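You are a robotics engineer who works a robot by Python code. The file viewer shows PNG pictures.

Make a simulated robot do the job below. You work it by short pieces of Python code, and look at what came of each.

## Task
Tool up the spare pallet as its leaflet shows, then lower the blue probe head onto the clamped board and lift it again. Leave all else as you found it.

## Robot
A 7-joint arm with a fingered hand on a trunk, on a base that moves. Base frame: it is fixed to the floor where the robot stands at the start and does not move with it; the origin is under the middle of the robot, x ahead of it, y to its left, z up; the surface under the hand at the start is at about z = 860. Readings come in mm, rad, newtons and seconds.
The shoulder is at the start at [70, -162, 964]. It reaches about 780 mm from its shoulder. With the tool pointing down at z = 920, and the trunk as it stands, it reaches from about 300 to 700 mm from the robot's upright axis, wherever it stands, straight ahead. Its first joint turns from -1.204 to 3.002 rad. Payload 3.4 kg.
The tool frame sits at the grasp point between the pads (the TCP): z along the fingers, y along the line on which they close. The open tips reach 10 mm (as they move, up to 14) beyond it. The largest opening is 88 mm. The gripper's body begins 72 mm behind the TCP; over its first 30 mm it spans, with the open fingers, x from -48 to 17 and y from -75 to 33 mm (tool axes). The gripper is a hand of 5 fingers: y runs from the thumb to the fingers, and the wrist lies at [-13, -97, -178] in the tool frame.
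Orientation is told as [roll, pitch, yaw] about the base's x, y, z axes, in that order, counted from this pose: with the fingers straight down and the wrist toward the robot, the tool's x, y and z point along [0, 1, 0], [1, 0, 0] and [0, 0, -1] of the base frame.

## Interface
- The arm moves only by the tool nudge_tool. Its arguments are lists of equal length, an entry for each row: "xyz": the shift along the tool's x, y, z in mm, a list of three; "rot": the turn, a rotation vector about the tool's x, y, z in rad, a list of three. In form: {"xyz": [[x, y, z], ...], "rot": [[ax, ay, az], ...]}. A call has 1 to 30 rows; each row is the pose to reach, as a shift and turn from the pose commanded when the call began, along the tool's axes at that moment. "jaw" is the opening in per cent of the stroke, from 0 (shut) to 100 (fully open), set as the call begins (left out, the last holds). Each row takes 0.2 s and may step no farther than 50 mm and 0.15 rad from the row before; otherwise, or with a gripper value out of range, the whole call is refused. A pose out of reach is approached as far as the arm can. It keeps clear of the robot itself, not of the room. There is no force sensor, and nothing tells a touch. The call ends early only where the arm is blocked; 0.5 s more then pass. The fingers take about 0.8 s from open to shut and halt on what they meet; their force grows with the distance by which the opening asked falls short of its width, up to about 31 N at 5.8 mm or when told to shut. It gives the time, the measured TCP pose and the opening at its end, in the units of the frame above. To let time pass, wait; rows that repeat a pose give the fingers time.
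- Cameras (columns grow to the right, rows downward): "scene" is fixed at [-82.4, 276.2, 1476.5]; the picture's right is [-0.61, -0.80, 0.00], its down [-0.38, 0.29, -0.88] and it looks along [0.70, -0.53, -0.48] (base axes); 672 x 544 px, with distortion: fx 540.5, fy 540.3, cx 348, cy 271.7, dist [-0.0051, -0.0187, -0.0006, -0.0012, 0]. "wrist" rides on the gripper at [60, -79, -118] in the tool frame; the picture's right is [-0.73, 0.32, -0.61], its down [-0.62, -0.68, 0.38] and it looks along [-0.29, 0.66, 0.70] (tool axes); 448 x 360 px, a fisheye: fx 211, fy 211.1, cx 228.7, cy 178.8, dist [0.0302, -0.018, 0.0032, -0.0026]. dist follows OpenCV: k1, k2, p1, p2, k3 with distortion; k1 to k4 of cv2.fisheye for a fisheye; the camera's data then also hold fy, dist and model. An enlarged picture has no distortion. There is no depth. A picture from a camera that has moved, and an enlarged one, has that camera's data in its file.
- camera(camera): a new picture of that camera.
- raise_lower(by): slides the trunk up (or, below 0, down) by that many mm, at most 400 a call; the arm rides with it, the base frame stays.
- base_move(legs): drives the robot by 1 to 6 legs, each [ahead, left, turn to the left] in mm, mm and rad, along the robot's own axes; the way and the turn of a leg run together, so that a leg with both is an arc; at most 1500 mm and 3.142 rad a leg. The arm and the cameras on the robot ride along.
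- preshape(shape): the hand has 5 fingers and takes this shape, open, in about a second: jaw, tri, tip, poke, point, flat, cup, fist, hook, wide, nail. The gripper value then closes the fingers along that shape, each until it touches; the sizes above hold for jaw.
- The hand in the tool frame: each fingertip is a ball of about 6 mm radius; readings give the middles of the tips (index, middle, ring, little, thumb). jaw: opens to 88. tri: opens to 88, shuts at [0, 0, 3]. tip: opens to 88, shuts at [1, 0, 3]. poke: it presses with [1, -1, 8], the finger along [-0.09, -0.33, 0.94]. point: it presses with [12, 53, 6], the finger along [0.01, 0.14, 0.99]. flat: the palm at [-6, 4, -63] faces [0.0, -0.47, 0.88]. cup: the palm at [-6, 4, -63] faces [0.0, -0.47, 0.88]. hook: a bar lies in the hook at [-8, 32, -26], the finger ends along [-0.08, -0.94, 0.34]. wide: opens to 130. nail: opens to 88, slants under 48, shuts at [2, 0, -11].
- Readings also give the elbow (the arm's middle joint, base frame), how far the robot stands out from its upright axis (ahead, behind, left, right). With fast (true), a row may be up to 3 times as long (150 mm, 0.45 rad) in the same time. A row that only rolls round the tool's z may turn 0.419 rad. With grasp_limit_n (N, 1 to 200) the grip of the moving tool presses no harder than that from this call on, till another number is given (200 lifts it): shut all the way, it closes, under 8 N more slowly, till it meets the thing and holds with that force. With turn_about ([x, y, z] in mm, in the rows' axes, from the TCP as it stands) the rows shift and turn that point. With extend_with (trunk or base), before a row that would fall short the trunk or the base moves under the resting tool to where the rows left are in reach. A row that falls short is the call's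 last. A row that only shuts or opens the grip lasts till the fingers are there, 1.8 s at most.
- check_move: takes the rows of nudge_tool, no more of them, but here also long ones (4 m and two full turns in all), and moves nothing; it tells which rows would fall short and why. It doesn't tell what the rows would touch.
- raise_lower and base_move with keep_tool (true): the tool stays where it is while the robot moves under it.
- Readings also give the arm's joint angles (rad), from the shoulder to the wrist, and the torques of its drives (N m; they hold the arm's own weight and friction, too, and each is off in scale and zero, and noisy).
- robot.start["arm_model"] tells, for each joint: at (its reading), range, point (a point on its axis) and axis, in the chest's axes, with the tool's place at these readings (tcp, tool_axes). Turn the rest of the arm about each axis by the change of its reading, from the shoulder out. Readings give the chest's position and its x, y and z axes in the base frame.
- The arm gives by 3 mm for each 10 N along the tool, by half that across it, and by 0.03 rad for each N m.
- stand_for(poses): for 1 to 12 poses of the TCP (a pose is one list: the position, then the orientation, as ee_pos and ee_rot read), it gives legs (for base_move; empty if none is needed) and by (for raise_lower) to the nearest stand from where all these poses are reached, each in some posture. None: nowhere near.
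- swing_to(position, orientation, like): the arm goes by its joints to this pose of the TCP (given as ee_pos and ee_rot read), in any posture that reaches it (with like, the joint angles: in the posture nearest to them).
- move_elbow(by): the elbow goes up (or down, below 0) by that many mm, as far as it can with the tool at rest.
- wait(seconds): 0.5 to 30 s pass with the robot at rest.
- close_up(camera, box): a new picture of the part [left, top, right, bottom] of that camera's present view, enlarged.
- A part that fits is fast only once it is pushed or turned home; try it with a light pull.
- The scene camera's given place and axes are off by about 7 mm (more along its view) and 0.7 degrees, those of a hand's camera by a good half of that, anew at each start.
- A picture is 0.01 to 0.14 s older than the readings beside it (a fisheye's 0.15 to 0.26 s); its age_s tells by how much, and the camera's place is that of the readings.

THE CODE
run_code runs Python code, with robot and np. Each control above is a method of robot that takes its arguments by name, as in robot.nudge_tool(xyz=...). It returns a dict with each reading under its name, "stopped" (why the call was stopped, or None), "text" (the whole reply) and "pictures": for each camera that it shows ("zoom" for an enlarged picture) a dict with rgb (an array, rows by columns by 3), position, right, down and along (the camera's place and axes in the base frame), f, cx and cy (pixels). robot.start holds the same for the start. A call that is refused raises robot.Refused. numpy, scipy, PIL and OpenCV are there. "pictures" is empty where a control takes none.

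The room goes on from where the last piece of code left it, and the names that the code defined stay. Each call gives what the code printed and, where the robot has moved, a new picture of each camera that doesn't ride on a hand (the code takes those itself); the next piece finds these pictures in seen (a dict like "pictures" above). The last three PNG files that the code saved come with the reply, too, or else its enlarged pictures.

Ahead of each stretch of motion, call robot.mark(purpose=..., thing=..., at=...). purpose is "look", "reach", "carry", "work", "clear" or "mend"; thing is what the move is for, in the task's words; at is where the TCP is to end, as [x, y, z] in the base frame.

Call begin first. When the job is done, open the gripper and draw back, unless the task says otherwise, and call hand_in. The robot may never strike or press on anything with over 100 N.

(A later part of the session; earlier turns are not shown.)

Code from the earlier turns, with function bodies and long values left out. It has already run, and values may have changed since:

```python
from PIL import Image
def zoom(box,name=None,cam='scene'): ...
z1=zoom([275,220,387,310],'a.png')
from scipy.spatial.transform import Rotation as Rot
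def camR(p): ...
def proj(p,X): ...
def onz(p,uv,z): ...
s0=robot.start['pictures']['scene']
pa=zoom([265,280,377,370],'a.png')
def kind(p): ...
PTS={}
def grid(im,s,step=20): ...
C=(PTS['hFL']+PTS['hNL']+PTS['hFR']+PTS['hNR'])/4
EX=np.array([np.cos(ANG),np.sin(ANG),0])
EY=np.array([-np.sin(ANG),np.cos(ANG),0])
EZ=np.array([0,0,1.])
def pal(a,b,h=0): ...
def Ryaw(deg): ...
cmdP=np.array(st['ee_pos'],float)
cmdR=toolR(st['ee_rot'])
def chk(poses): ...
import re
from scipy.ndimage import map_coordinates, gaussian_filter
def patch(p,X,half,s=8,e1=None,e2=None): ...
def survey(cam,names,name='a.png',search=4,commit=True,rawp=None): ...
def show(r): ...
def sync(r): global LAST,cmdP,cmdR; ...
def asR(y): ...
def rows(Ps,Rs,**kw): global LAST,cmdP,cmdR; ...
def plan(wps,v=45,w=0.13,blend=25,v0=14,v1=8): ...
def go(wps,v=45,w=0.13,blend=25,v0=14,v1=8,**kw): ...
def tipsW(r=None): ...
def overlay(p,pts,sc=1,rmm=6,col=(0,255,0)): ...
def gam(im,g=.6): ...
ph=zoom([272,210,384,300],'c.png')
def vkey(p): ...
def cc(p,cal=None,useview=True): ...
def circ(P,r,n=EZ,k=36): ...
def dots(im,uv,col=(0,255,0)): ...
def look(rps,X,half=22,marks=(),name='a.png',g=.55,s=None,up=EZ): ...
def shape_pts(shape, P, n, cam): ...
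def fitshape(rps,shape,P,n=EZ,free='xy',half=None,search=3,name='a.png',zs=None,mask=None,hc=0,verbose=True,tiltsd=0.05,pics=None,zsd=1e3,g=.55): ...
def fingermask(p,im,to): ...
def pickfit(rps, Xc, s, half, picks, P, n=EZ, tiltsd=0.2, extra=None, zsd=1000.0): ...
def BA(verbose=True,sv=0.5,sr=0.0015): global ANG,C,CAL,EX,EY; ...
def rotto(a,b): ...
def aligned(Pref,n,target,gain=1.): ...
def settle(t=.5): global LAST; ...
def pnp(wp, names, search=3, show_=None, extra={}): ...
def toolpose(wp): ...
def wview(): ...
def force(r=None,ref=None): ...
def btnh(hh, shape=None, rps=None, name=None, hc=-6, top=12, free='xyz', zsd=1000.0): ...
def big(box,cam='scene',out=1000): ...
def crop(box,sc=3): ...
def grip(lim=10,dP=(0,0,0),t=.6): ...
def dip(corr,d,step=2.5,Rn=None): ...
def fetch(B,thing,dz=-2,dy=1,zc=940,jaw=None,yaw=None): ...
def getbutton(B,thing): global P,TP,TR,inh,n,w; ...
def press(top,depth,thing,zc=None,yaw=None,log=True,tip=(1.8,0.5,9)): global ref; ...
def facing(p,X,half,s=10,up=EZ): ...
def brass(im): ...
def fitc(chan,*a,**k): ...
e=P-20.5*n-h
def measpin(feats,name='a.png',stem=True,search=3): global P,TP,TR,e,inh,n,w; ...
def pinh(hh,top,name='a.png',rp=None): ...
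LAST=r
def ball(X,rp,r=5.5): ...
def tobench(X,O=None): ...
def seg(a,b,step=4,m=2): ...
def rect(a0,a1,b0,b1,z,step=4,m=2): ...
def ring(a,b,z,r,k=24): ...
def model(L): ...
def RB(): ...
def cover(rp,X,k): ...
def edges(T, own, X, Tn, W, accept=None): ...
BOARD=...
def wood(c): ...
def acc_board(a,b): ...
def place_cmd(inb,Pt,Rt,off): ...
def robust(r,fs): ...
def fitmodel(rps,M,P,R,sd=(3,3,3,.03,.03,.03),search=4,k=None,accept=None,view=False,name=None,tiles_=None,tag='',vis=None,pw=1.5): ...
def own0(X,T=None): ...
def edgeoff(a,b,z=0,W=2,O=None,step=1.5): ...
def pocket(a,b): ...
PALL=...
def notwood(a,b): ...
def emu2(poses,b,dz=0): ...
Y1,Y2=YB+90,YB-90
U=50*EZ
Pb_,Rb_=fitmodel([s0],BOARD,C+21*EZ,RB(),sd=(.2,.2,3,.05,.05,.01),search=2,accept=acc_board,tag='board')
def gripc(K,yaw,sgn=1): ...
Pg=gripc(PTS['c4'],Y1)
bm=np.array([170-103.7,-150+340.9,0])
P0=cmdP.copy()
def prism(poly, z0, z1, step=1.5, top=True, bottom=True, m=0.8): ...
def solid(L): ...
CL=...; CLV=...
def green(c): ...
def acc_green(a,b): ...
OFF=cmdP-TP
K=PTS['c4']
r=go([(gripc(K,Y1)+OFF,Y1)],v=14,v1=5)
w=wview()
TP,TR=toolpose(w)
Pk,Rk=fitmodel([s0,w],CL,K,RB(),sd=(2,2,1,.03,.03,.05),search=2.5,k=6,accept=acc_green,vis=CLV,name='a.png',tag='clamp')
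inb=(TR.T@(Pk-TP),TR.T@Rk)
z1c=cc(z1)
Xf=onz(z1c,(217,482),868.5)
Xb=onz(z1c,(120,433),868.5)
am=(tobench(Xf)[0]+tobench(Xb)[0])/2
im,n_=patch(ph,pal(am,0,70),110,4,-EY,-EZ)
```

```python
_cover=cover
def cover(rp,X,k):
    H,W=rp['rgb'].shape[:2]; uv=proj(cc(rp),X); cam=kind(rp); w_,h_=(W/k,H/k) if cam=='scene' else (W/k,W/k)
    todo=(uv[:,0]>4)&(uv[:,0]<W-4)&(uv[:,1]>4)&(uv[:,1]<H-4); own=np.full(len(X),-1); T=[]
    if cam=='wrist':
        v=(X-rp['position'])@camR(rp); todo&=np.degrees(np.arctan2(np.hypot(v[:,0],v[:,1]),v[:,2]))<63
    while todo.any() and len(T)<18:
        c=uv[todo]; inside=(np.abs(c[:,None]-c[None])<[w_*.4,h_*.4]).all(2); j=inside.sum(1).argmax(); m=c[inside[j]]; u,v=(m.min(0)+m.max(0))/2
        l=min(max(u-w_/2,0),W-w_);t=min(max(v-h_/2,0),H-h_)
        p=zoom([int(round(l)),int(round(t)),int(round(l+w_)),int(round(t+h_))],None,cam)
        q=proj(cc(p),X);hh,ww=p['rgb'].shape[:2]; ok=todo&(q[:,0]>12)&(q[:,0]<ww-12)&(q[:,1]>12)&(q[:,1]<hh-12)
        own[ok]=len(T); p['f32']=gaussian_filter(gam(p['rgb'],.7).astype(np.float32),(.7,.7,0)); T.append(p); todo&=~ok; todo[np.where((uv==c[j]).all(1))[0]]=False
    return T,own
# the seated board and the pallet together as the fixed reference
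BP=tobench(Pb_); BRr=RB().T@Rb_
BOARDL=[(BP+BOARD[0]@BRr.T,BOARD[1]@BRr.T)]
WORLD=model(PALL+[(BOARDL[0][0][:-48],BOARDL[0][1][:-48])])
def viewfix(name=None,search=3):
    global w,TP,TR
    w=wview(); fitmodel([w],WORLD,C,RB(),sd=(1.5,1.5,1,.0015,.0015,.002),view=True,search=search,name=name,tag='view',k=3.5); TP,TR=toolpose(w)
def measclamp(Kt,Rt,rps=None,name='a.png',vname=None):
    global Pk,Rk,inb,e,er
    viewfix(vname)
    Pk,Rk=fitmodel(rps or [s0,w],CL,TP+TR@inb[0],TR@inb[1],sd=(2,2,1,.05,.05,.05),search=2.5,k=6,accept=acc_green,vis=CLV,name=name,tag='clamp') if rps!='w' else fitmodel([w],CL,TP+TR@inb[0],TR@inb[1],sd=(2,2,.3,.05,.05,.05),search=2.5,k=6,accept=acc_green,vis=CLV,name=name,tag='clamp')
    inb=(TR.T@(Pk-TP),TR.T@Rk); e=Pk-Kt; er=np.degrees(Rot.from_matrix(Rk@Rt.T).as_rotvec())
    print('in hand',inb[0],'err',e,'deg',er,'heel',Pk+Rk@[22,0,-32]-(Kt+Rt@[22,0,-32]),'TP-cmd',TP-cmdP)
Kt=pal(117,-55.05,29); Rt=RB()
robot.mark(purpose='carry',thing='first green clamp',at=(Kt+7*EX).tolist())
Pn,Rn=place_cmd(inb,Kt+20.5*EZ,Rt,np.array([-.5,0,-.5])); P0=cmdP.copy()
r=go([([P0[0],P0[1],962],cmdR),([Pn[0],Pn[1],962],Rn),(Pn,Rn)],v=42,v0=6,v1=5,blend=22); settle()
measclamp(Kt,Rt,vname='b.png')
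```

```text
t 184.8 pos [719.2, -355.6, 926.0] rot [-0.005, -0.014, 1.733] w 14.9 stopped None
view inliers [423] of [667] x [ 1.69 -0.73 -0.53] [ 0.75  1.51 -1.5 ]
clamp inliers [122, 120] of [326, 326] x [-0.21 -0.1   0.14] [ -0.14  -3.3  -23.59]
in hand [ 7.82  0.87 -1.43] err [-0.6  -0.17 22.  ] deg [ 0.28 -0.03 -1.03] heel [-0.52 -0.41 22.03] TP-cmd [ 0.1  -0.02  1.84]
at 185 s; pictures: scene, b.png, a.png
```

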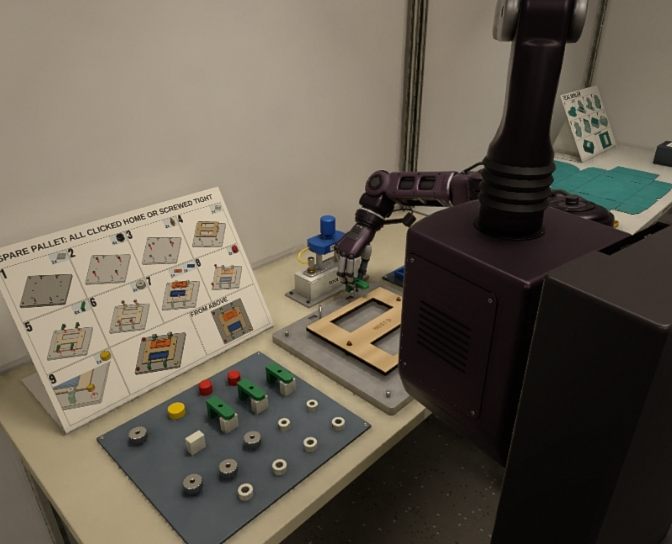

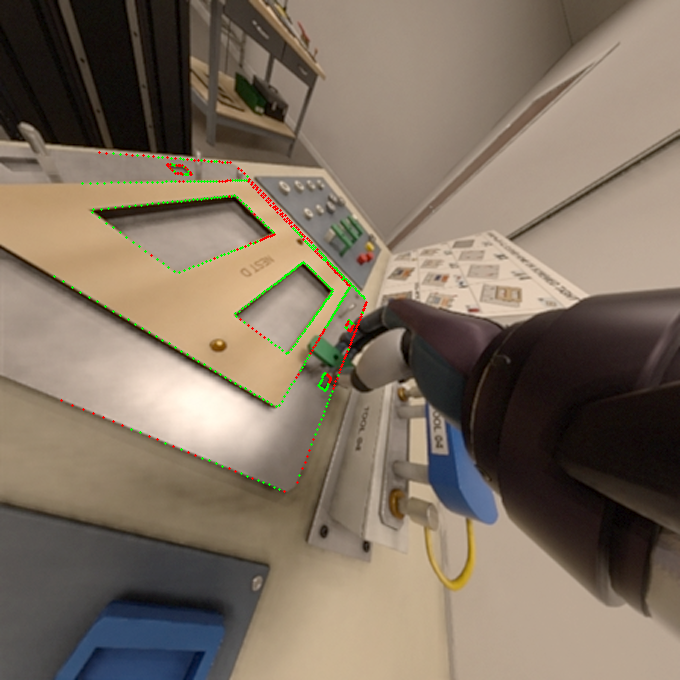

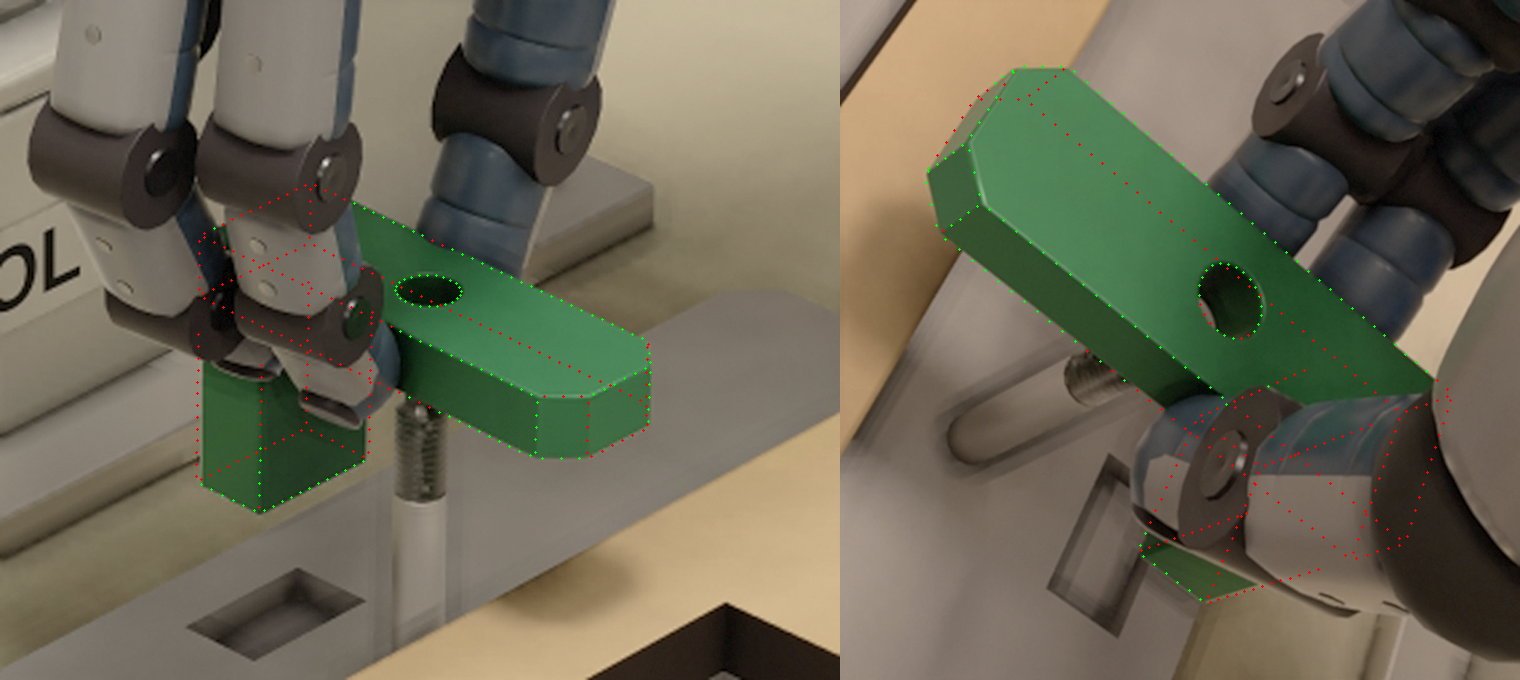

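```python
def lower_to(Kt,Rt,over=0.8,step=3.5):
    dR=Rt@Rk.T; Pn=cmdP+(Kt+dR@(TP-Pk)-TP); Rn=dR@cmdR; d=cmdP[2]-Pn[2]; k=int(np.ceil((d+over)/step))
    return rows([Pn+(d-1)*EZ]+[Pn+z*EZ for z in np.linspace(d-1,-over,k+1)[1:]],[Rn]*(k+1))
ref=LAST; r=lower_to(Kt,Rt); settle(); print(force(ref=ref))
measclamp(Kt,Rt)
```

```text
[ 2.9   0.76 -4.8 ]
view inliers [456] of [642] x [1.95 0.5  0.42] [ 0.46  0.21 -0.08]
clamp inliers [108, 104] of [326, 326] x [-0.69 -0.48  0.79] [  9.04 -32.47 -10.11]
in hand [ 8.58  0.53 -2.23] err [-0.53 -0.37  1.99] deg [ 0.65 -2.18 -0.61] heel [ 0.71 -0.25  2.88] TP-cmd [0.28 0.09 3.88]
at 188 s; pictures: scene, a.png
```

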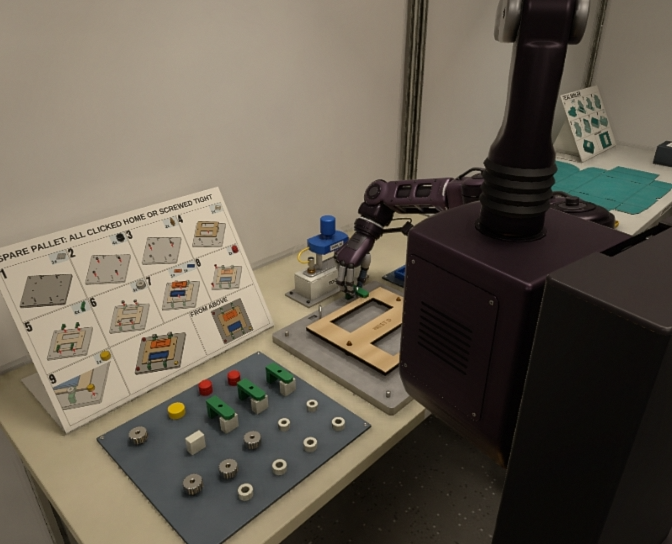

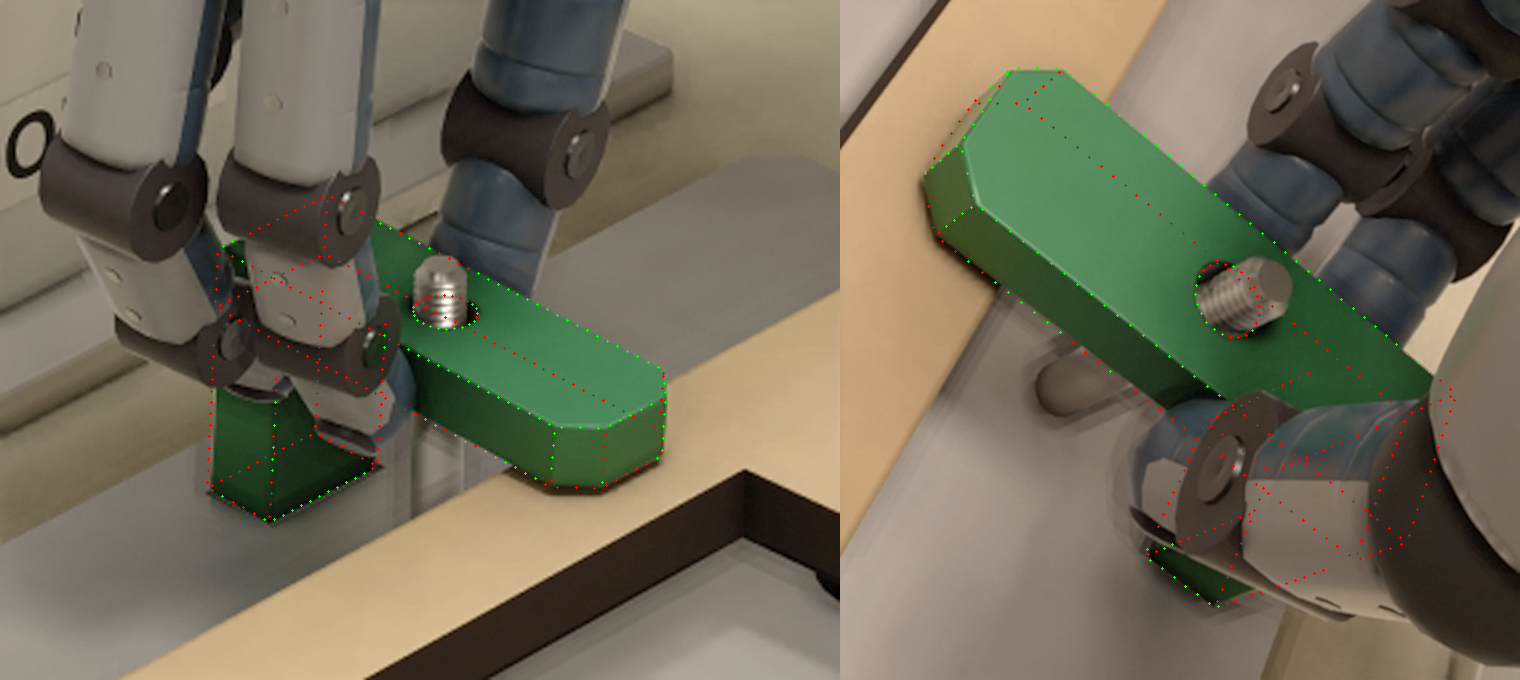

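```python
dR=Rt@Rk.T; Rn=dR@cmdR; Pn=cmdP+(Kt+dR@(TP-Pk)-TP)+2.0*EZ   # 2 mm of the lag is the load
print(Pn-cmdP)
r=rows([cmdP+2*EZ,Pn+4*EZ,Pn+3*EZ,Pn+1.2*EZ,Pn-0.6*EZ],[cmdR,Rn,Rn,Rn,Rn]); settle(); print(force(ref=ref))
measclamp(Kt,Rt)
```

```text
[ 0.43  0.43 -0.32]
[ 1.64  0.68 -3.73]
view inliers [457] of [658] x [-1.39 -0.11  0.23] [ 1.31 -0.04 -0.49]
clamp inliers [97, 93] of [326, 326] x [-0.01 -0.31 -0.1 ] [-2.16 -7.35 10.09]
in hand [ 8.65  0.23 -2.13] err [ 0.46  0.36 -0.05] deg [-0.22 -0.05  0.36] heel [ 0.47  0.37 -0.05] TP-cmd [0.74 0.72 2.47]
at 190 s; pictures: scene, a.png
```

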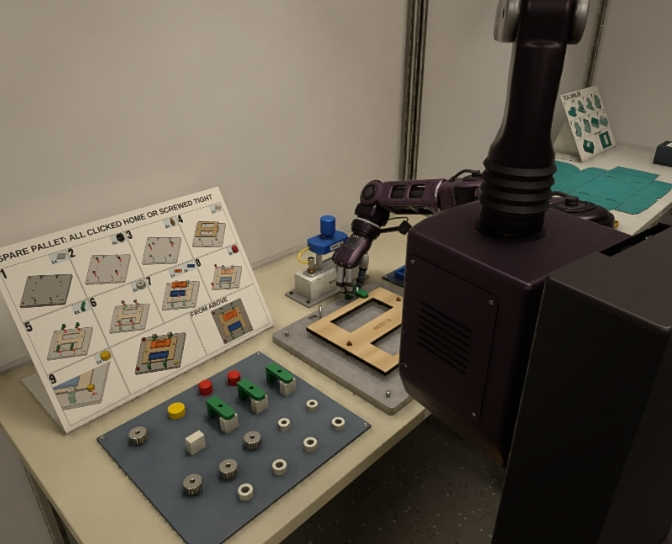

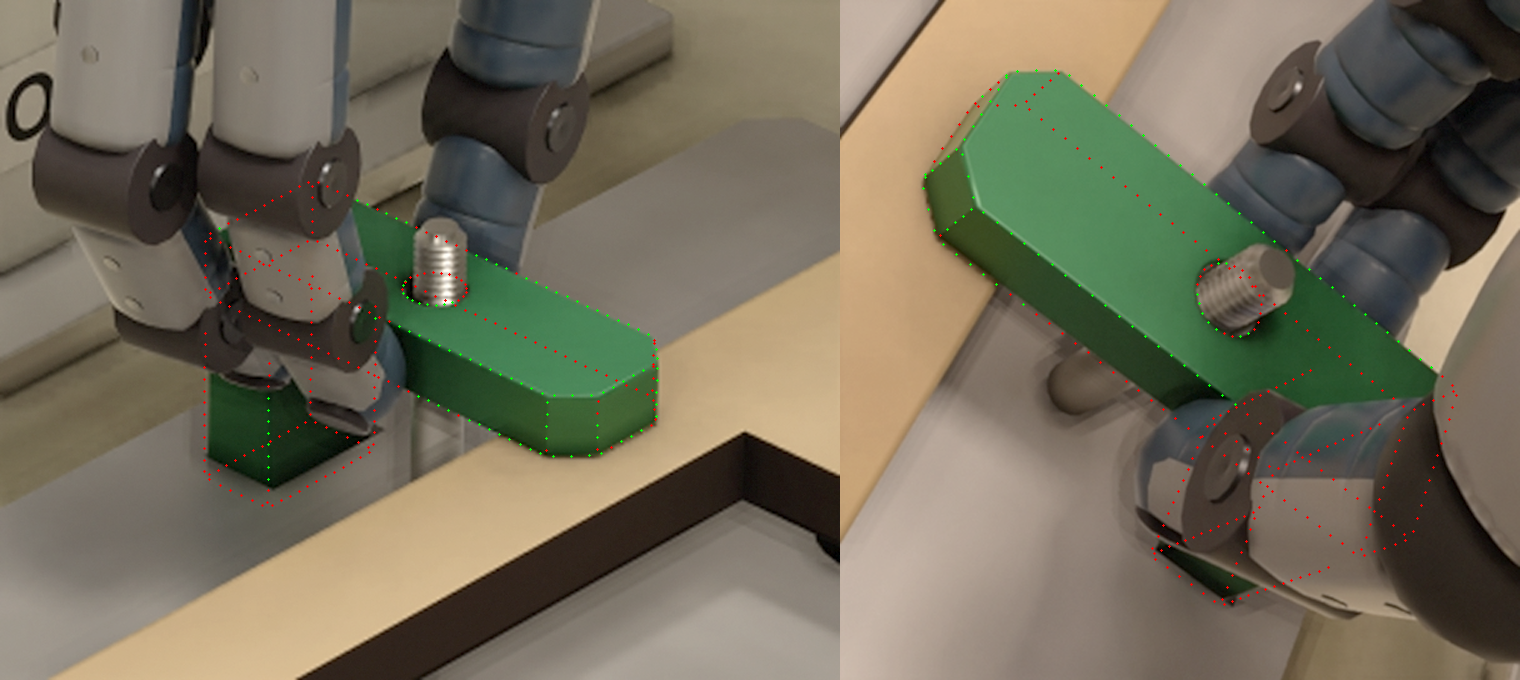

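```python
def release(thing,jaw=38,up=0.5):
    robot.mark(purpose='clear',thing=thing,at=(cmdP+45*EZ).tolist())
    rows([cmdP+up*EZ],[cmdR],jaw=jaw)
def getclamp(K,thing,feats,zc=945,via=[]):
    global w,TP,TR,Pk,Rk,inb
    Pg=gripc(K,Y1)+np.array([.8,0,-.3]); robot.mark(purpose='reach',thing=thing,at=Pg.tolist()); P0=cmdP.copy()
    go([([P0[0],P0[1],zc],cmdR)]+via+[([Pg[0],Pg[1],zc],Y1),(Pg,Y1)],blend=24,v1=5,w=.145,jaw=40)
    grip(10,t=.6)
    w=wview(); pnp(w,feats); TP,TR=toolpose(w)
    Pk,Rk=fitmodel([s0,w],CL,K,RB(),sd=(2,2,1,.03,.03,.05),search=3,k=6,accept=acc_green,vis=CLV,name='c.png',tag='clamp')
    inb=(TR.T@(Pk-TP),TR.T@Rk); print(inb[0],np.degrees(Rot.from_matrix(RB().T@Rk).as_rotvec()))
    assert np.linalg.norm(inb[0]-[7,0,-1.5])<3.5
release('first green clamp')
getclamp(PTS['c3'],'second green clamp',['c1','c2'])
Kt=pal(117,55.05,29); Rt=RB()
robot.mark(purpose='carry',thing='second green clamp',at=(Kt+7*EX).tolist())
Pn,Rn=place_cmd(inb,Kt+20*EZ,Rt,np.array([0,0,-1.2])); P0=cmdP.copy()
r=go([([P0[0],P0[1],958],cmdR),([Pn[0],Pn[1],958],Rn),(Pn,Rn)],v=42,v0=6,v1=5,blend=22); settle()
measclamp(Kt,Rt)
```

```text
t 194.4 pos [567.1, 37.7, 898.3] rot [0.005, -0.005, 1.738] w 34.1 stopped None
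grip 12.4 [[8.2, 11.3, 4.2], [-7.6, 12.1, 2.4], [-21.1, -5.1, -54.1], [-30.9, -4.4, -57.9], [-0.1, -14.2, 1.5]]
pnp ['c2'] [0.12 0.69 0.23] [ 0.48 -0.15  0.16] rms 0.02
clamp inliers [151, 127] of [326, 326] x [ 0.17 -0.8  -0.18] [-2.34  8.71 64.06]
[ 8.05 -1.39 -0.74] [-0.05  0.51  3.67]
t 200.0 pos [701.6, -245.2, 923.5] rot [-0.008, -0.003, 1.678] w 12.4 stopped None
view inliers [251] of [397] x [ 0.14  0.57 -0.94] [1.13 0.37 0.03]
clamp inliers [135, 116] of [326, 326] x [-0.26  0.26 -0.45] [ -1.58 -33.28 -28.51]
in hand [ 8.28 -1.11 -0.28] err [-0.05 -0.04 18.58] deg [-0.18 -2.09 -1.25] heel [ 1.17 -0.63 19.38] TP-cmd [ 0.2  -0.25  0.26]
at 200 s; pictures: scene, c.png, a.png
```

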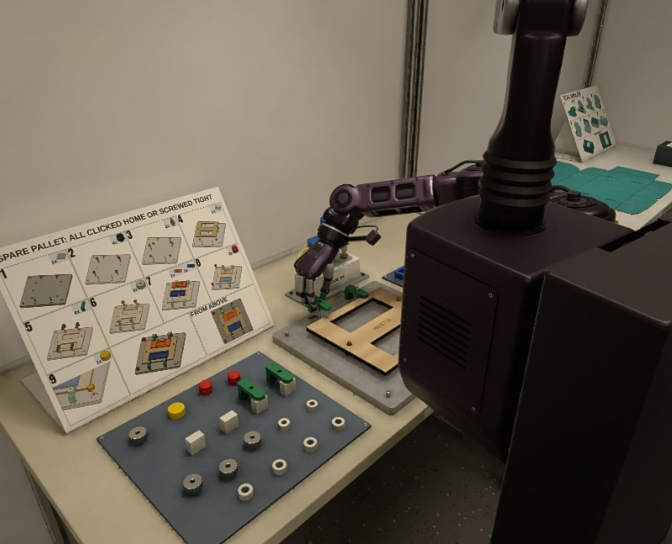

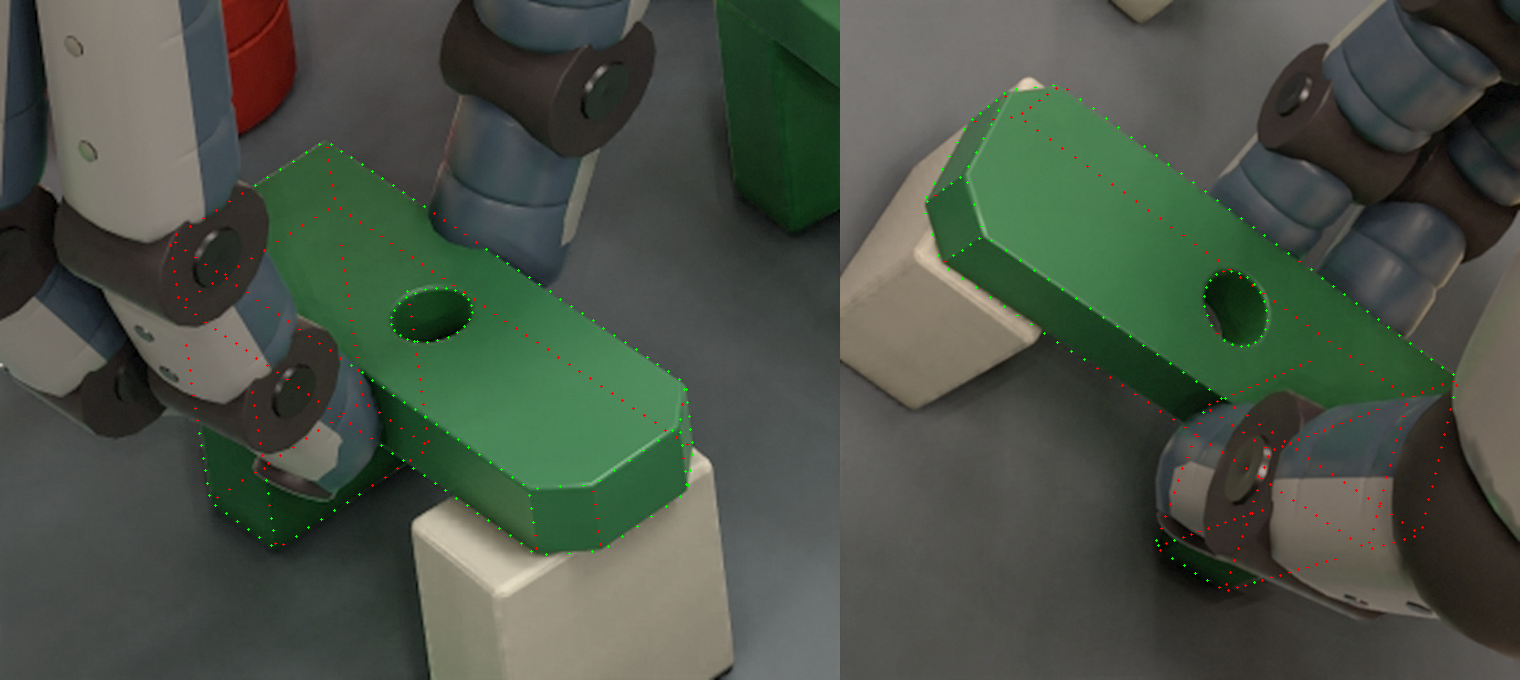

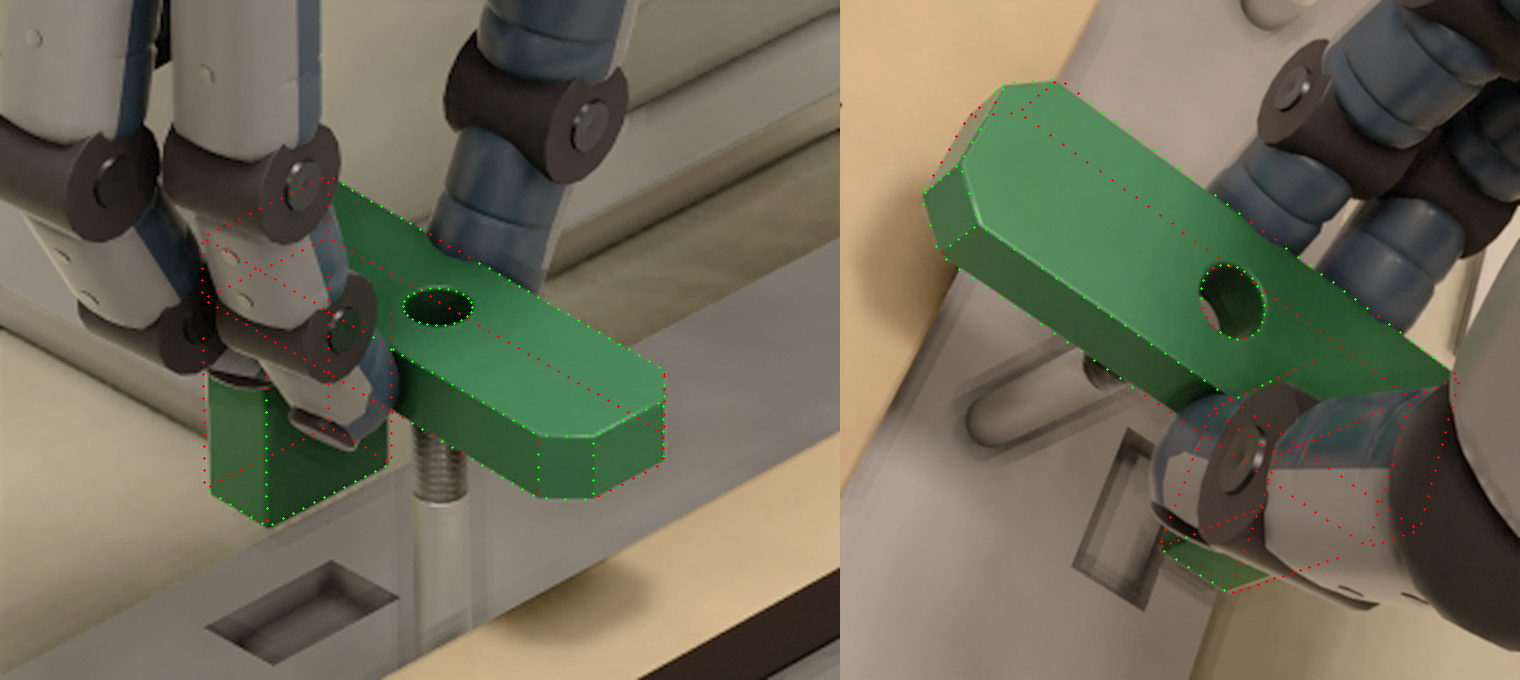

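```python
ref=LAST; r=lower_to(Kt,Rt,over=-4.6); settle(); measclamp(Kt,Rt,name='b.png')
r=lower_to(Kt,Rt,over=1.0,step=2.2); settle(); print(force(ref=ref)); measclamp(Kt,Rt)
```

```text
view inliers [214] of [375] x [ 0.69 -0.41  0.68] [1.3  0.01 1.5 ]
clamp inliers [117, 107] of [326, 326] x [0.38 0.04 0.06] [-18.45  14.05  18.04]
in hand [ 7.9  -1.11 -0.35] err [0.92 0.15 4.15] deg [-1.17  0.55  0.73] heel [ 0.57 -0.23  3.87] TP-cmd [ 0.75 -0.18 -0.22]
[-1.   -0.34 -1.9 ]
view inliers [196] of [364] x [ 1.33 -0.28  0.02] [ 1.31 -0.15 -1.04]
clamp inliers [97, 88] of [326, 326] x [0.28 0.1  0.17] [-2.35 -7.24  0.2 ]
in hand [ 7.62 -1.05 -0.52] err [ 0.16  0.23 -0.23] deg [-0.1  -0.03  0.28] heel [ 0.16  0.28 -0.22] TP-cmd [ 0.63 -0.02  0.33]
at 204 s; pictures: scene, b.png, a.png
```

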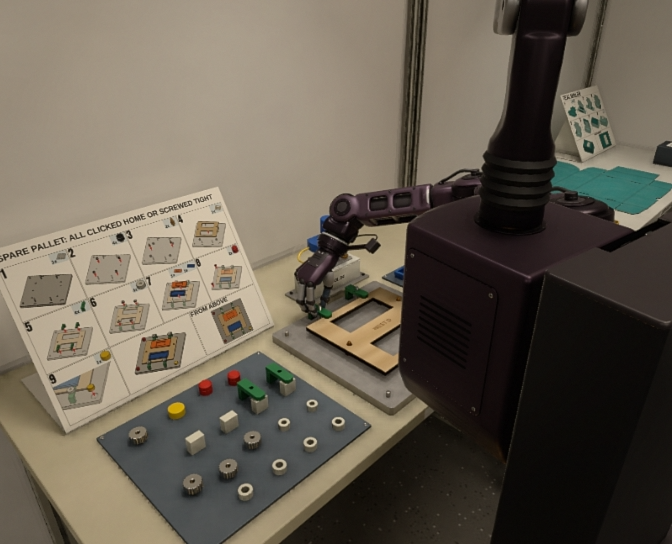

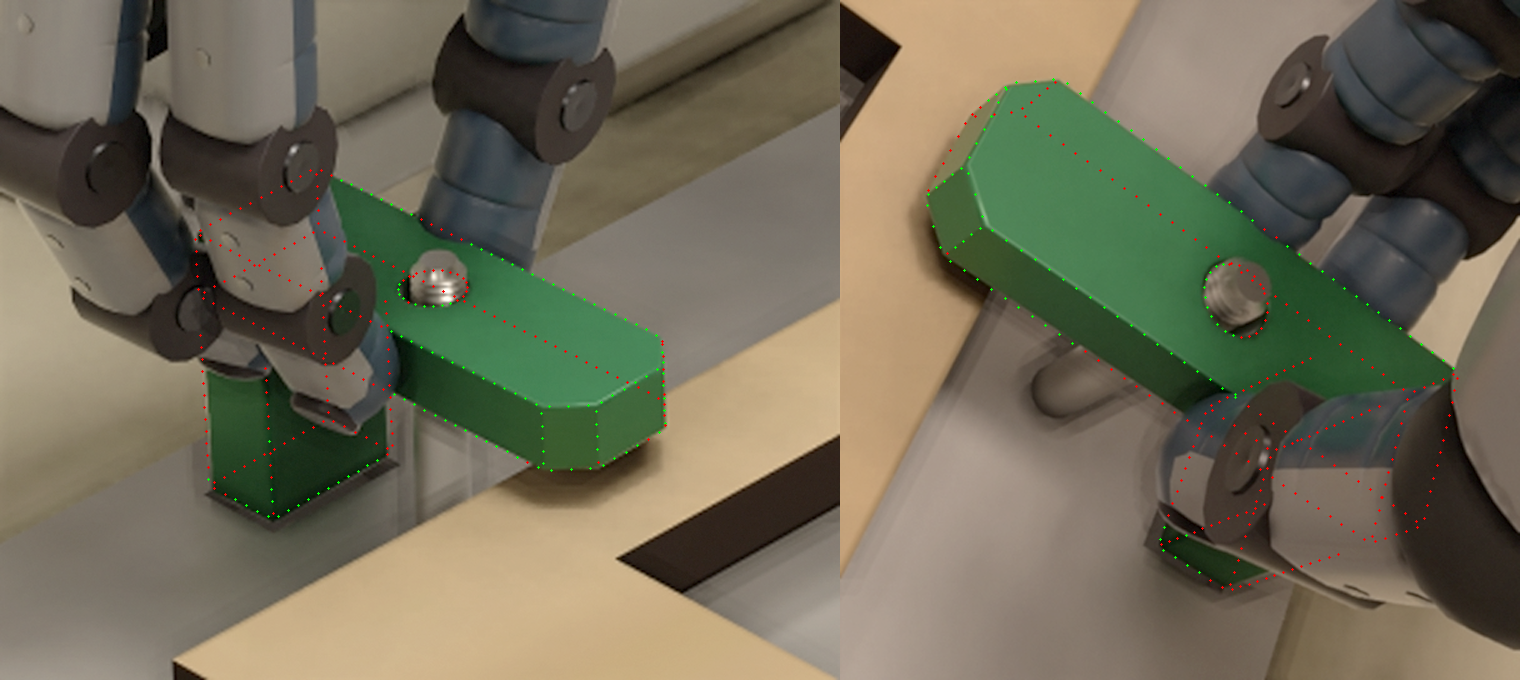

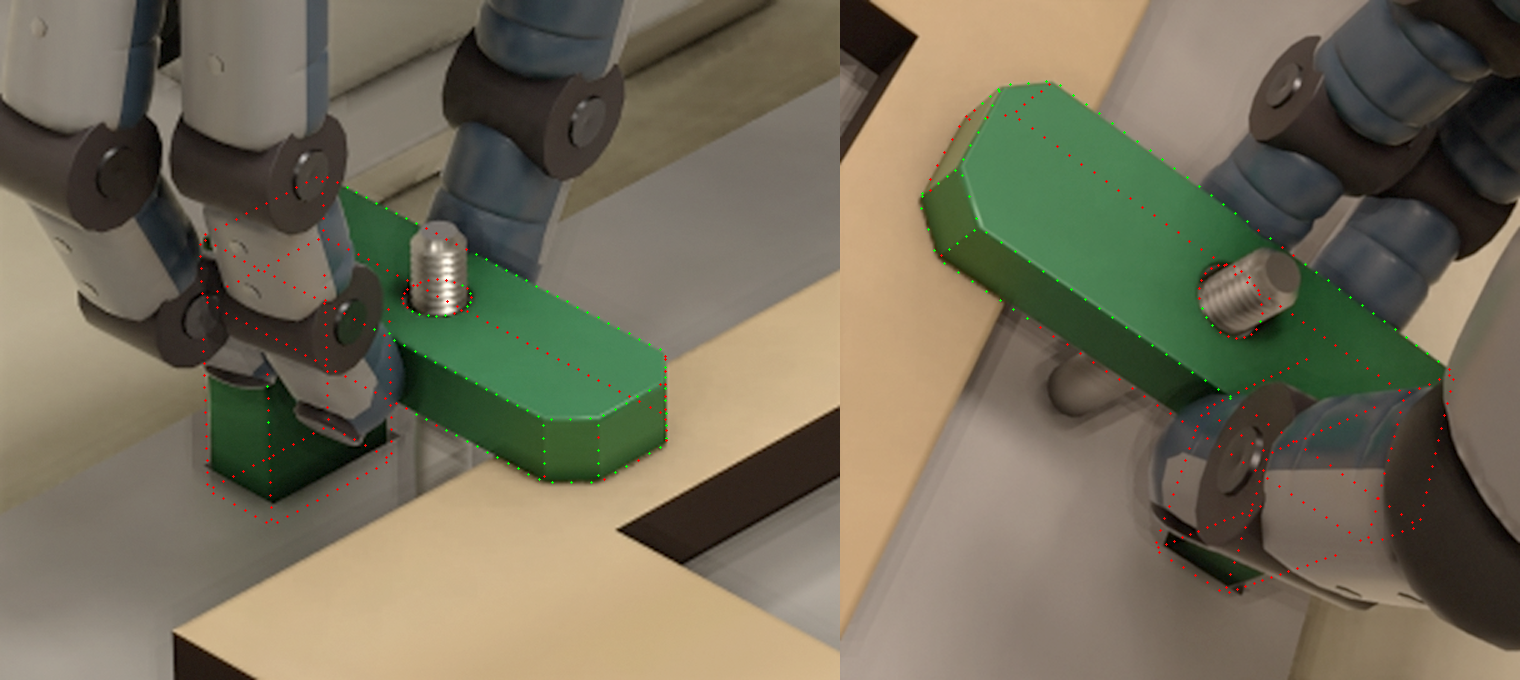

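```python
def yawspan(P,b,az0=10):
    out=[]
    for sgn in(-1,1):
        ys=az0+np.arange(0,181,10)*sgn
        t=emu2([(P+40*EZ,az0)]+[(P,y) for y in ys],b); m=re.search(r'short: row (\d+)',t); k=int(m.group(1)) if m else None
        out.append(int(ys[-1]) if k is None else (int(ys[k-3]) if k>=3 else None))
    return out
for b in[(20,-140,0),(0,-140,0),(-20,-160,0),(0,-200,0)]:
    print(b,[yawspan(pal(-117,s*55,40),b) for s in(1,-1)],emu2([(PTS['c2']+U,Y1),(PTS['c2'],Y1),(PTS['c2']+U,Y1),(pal(-50,50,80),10),(pal(-124,-55,80),Y2),(pal(-124,-55,27),Y2)],b)[:60],'|',emu2([(PTS['c1']+U,Y1),(PTS['c1'],Y1),(PTS['c1']+U,Y1),(pal(-50,100,80),10),(pal(-124,55,80),Y2),(pal(-124,55,27),Y2)],b)[:60])
```

```text
(20, -140, 0) [[-80, 190], [-80, 150]] every row is in reach | every row is in reach
(0, -140, 0) [[-80, 180], [-80, 140]] every row is in reach | every row is in reach
(-20, -160, 0) [[-80, 160], [-80, 130]] would fall short: row 1, 2, 3 (row 1: the arm is stretched;  | would fall short: row 1, 2, 3 (row 1: the arm is stretched; 
(0, -200, 0) [[-80, 190], [-80, 150]] would fall short: row 1, 2, 3 (row 1: the arm is stretched;  | would fall short: row 2 (row 2: the arm is stretched; short
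at 204 s; pictures: scene
```

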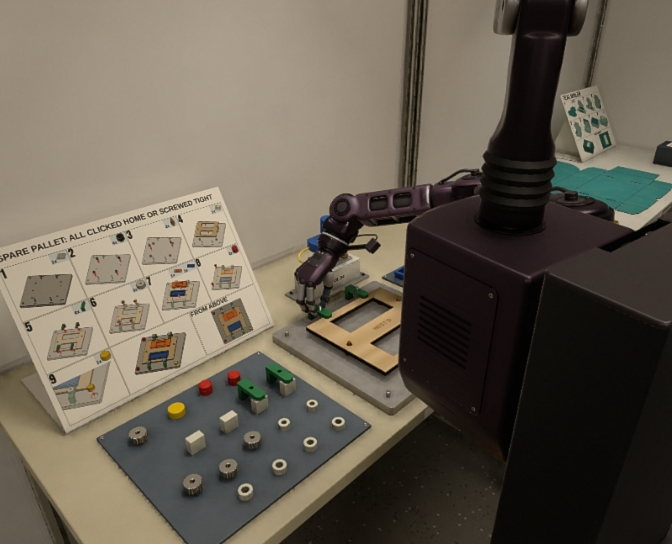

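```python
print(emu2([(pal(-117,55,80),10),(pal(-117,55,40),-80),(pal(-117,55,40),-90)],(20,-140,0)))
for b in[(50,-110,-12),(60,-90,-18),(40,-120,-10)]:
    print(b,[yawspan(pal(-117,s*55,40),b) for s in(1,-1)],emu2([(PTS['c2']+U,Y1),(PTS['c2'],Y1),(PTS['c2']+U,Y1),(pal(-50,50,80),10),(pal(-124,-55,80),Y2-5),(pal(-124,-55,27),Y2-5)],b)[:60],'|',emu2([(PTS['c1']+U,Y1),(PTS['c1'],Y1),(PTS['c1']+U,Y1),(pal(-50,100,80),10),(pal(-124,55,80),Y2-5),(pal(-124,55,27),Y2-5)],b)[:60])
```

```text
would fall short: row 3 (row 3: joint 6, 7 at its end (1 is at the shoulder); short by 2.0 mm and 0.803 rad; another posture of the arm reaches the la
(50, -110, -12) [[-90, 190], [-90, 140]] every row is in reach | every row is in reach
(60, -90, -18) [[-100, 190], [-100, 130]] every row is in reach | every row is in reach
(40, -120, -10) [[-90, 190], [-90, 140]] every row is in reach | every row is in reach
at 204 s; pictures: scene
```

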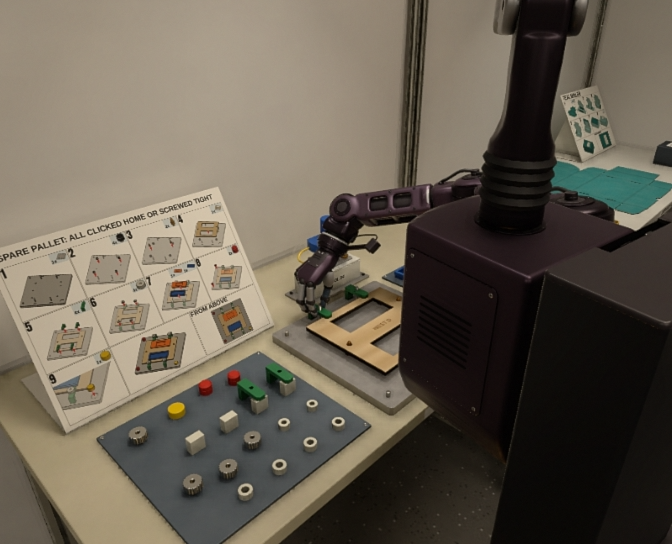

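```python
def drive(x,y,hd,**kw):
    cur=np.array(LAST['robot x, y, heading']); th=np.radians(hd)-cur[2]; c,s=np.cos(cur[2]),np.sin(cur[2])
    d=np.array([[c,s],[-s,c]])@(np.array([x,y])-cur[:2])
    if abs(th)>.01: V=np.array([[np.sin(th),-(1-np.cos(th))],[1-np.cos(th),np.sin(th)]])/th; d=np.linalg.solve(V,d)
    else: th=0
    r=robot.base_move(legs=[[float(d[0]),float(d[1]),float(th)]],**kw); show(r); print(r['robot x, y, heading']); sync(r); return r
release('second green clamp')
r=go([([cmdP[0],cmdP[1],950],None)])
robot.mark(purpose='reach',thing='third green clamp',at=gripc(PTS['c2'],Y1).tolist())
drive(50,-110,-12)
Pg=gripc(PTS['c2'],Y1)
r=go([([Pg[0],Pg[1],945],Y1),([Pg[0],Pg[1],922],Y1)],jaw=40); settle()
w=wview(); pnp(w,['c1','c2'],search=5); TP,TR=toolpose(w); OFF=cmdP-TP; print(OFF,Rot.from_matrix(TR@cmdR.T).as_rotvec()*1000)
def gripclamp(K,off,feats):
    global w,TP,TR,Pk,Rk,inb
    go([(gripc(K,Y1)-1.5*EX+off,Y1)],v=14,v1=5); grip(10,t=.6)
    w=wview(); pnp(w,feats); TP,TR=toolpose(w)
    Pk,Rk=fitmodel([s0],CL,K,RB(),sd=(2,2,.1,.01,.01,.05),search=3,k=6,accept=acc_green,vis=CLV,tag='clamp') if not feats else (K,RB())
    if not feats: fitmodel([w],CL,Pk,Rk,sd=(1.5,1.5,1,.0015,.0015,.002),view=True,search=3,k=6,accept=acc_green,vis=CLV,tag='view'); TP,TR=toolpose(w)
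    Pk,Rk=fitmodel([s0,w],CL,Pk,Rk,sd=(2,2,1,.03,.03,.05),search=3,k=6,accept=acc_green,vis=CLV,name='c.png',tag='clamp')
    inb=(TR.T@(Pk-TP),TR.T@Rk); print(inb[0],np.degrees(Rot.from_matrix(RB().T@Rk).as_rotvec()))
    assert np.linalg.norm(inb[0]-[6,0,-1.5])<3.5
gripclamp(PTS['c2'],OFF,['c1'])
Kt=pal(-117,-55.05,29); Rt=Rot.from_euler('z',180,degrees=True).as_matrix()@RB()
Pn,Rn=place_cmd(inb,Kt+20*EZ,Rt,np.array([0,0,-.8])); P0=cmdP.copy()
mid=pal(-50,60,85)
print(chk([([P0[0],P0[1],960],cmdR),(mid,10),([Pn[0],Pn[1],960],Rn),(Pn-21*EZ,Rn)])['text'][:200])
```

```text
t 206.6 pos [701.8, -244.5, 949.3] rot [0.016, -0.028, 1.687] w 32.6 stopped None
t 208.2 pos [555.7, -313.1, 950.8] rot [0.018, -0.028, 1.478] w 32.6 stopped None
[58.3, -105.7, -0.201]
t 210.4 pos [575.9, -23.1, 920.1] rot [0.002, -0.004, 1.737] w 33.3 stopped None
pnp ['c1', 'c2'] [-0.16 -0.29 -0.01] [-0.2   0.15 -0.03] rms 0.01
[0.72 0.38 0.78] [3.11 3.15 0.  ]
t 211.9 pos [575.3, -23.2, 897.8] rot [0.002, -0.004, 1.737] w 33.3 stopped None
grip 11.7 [[7.3, 8.9, 4.1], [-8.4, 11.2, 3.2], [-20.8, -6.1, -51.5], [-29.7, -5.5, -55.7], [-1.2, -15.3, 3.4]]
pnp ['c1'] [-0.24 -0.2  -0.16] [-0.17  0.22 -0.02] rms 0.01
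clamp inliers [126, 124] of [326, 326] x [ 0.84 -1.93  0.01] [-0.64  3.   70.42]
[ 4.84 -2.25 -0.72] [-0.01  0.18  4.03]
would fall short: row 3, 4 (row 3: joint 3, 5, 6 at its end (1 is at the shoulder); short by 70.0 mm and 2.339 rad; another posture of the arm reaches the last pose; with extend_with the robot looks f
at 214 s; pictures: scene, c.png
```

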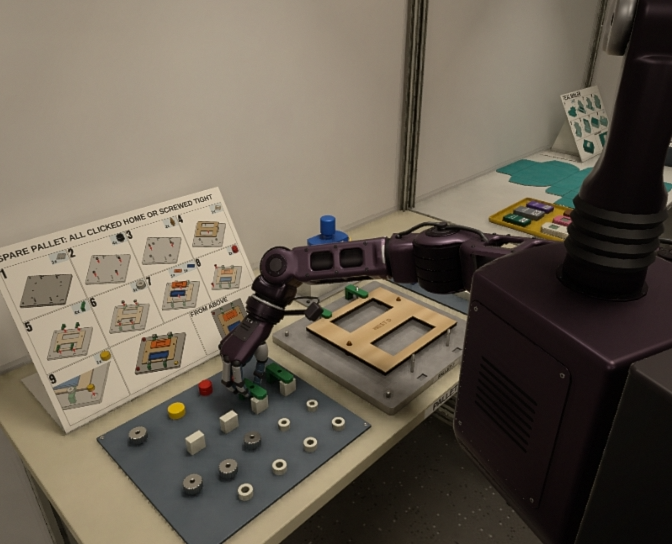

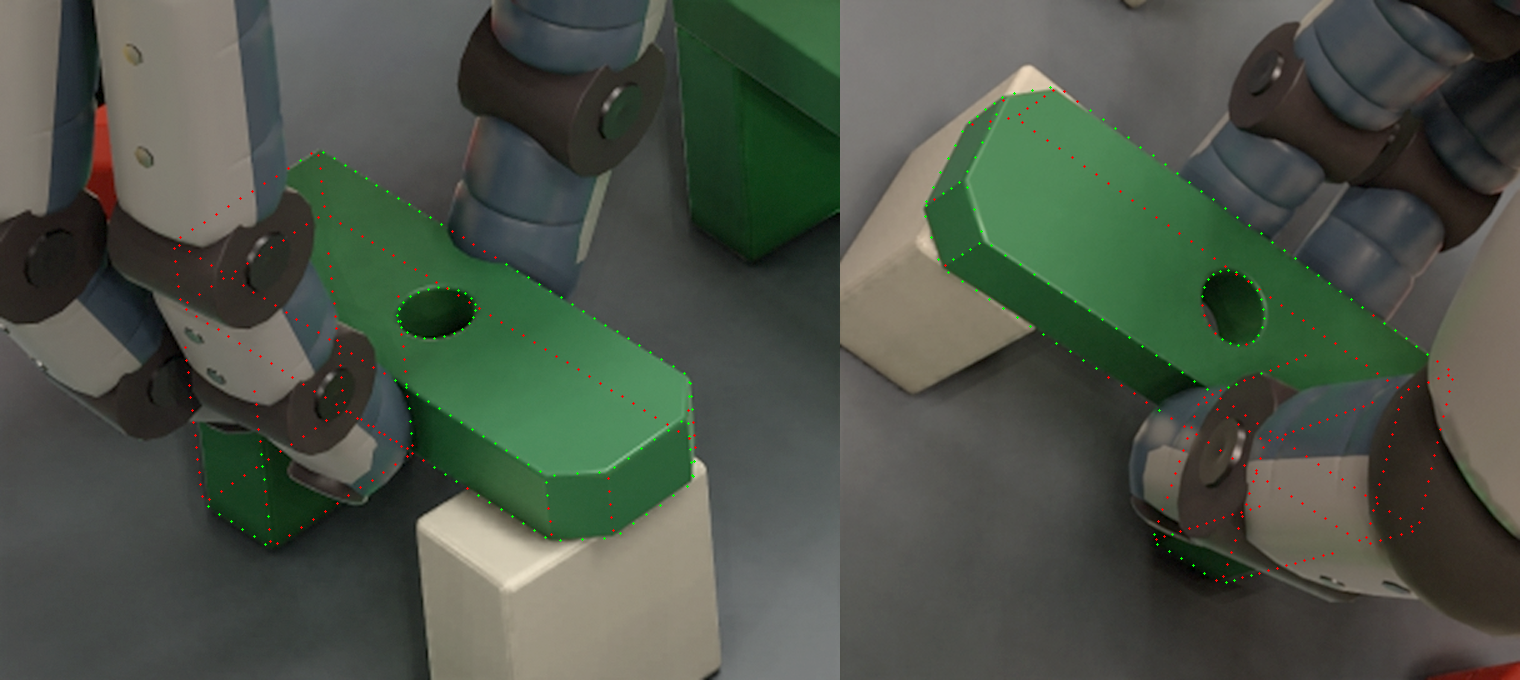

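```python
def rel(Ps,Rs):
    out=[];prev=np.zeros(3)
    for R in Rs:
        v=Rot.from_matrix(cmdR.T@R).as_rotvec();a=np.linalg.norm(v)
        if a>1e-6: v=min([v,v-2*np.pi*v/a],key=lambda u:np.linalg.norm(u-prev))
        out.append(v.tolist());prev=v
    return [(cmdR.T@(np.array(P)-cmdP)).tolist() for P in Ps],out
print(chk([([P0[0],P0[1],960],cmdR),(mid,10),([Pn[0],Pn[1],960],Rn),(Pn-21*EZ,Rn)])['text'][:200])
Ps,Rs=plan([([P0[0],P0[1],960],cmdR),(mid,10),([Pn[0],Pn[1],960],Rn),(Pn,Rn)],v=42,v0=6,v1=5,blend=22,w=.148); print(len(Ps))
print(chk(list(zip(Ps,Rs))[:30])['text'][:200])
```

```text
every row is in reach
fingertips at the last pose, as now bent (base frame): [[486.0, -406.0, 899.0], [471.0, -409.0, 900.0], [456.0, -393.0, 954.0], [447.0, -394.0, 958.0], [475.0, -382.0, 900.0]]
26
every row is in reach
fingertips at the last pose, as now bent (base frame): [[486.0, -406.0, 920.0], [471.0, -409.0, 921.0], [456.0, -393.0, 975.0], [447.0, -394.0, 979.0], [475.0, -382.0, 921.0]]
at 214 s; pictures: scene
```

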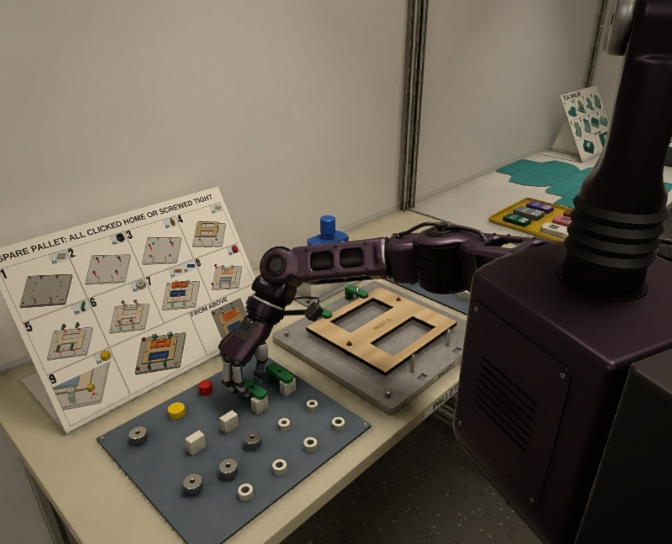

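```python
robot.mark(purpose='carry',thing='third green clamp',at=(Kt-5*EX).tolist())
r=rows(Ps,Rs); show(r); settle(); print(LAST['joint angles'])
measclamp(Kt,Rt,vname='b.png')
```

```text
t 219.5 pos [477.1, -397.3, 922.9] rot [0.001, -0.008, -1.471] w 9.7 stopped None
[1.958, 0.396, -2.515, 1.906, 1.36, -1.311, 2.73]
view inliers [363] of [430] x [ 1.84 -1.63  0.4 ] [-2.02 -0.04  1.  ]
clamp inliers [104, 106] of [326, 326] x [-0.59  0.66 -0.84] [ 2.42 37.45  7.93]
in hand [ 4.31 -2.97  0.11] err [ 0.87 -0.33 16.94] deg [-0.22  2.01  0.87] heel [-0.18 -0.79 17.74] TP-cmd [ 1.49 -1.03 -1.41]
at 220 s; pictures: scene, b.png, a.png
```

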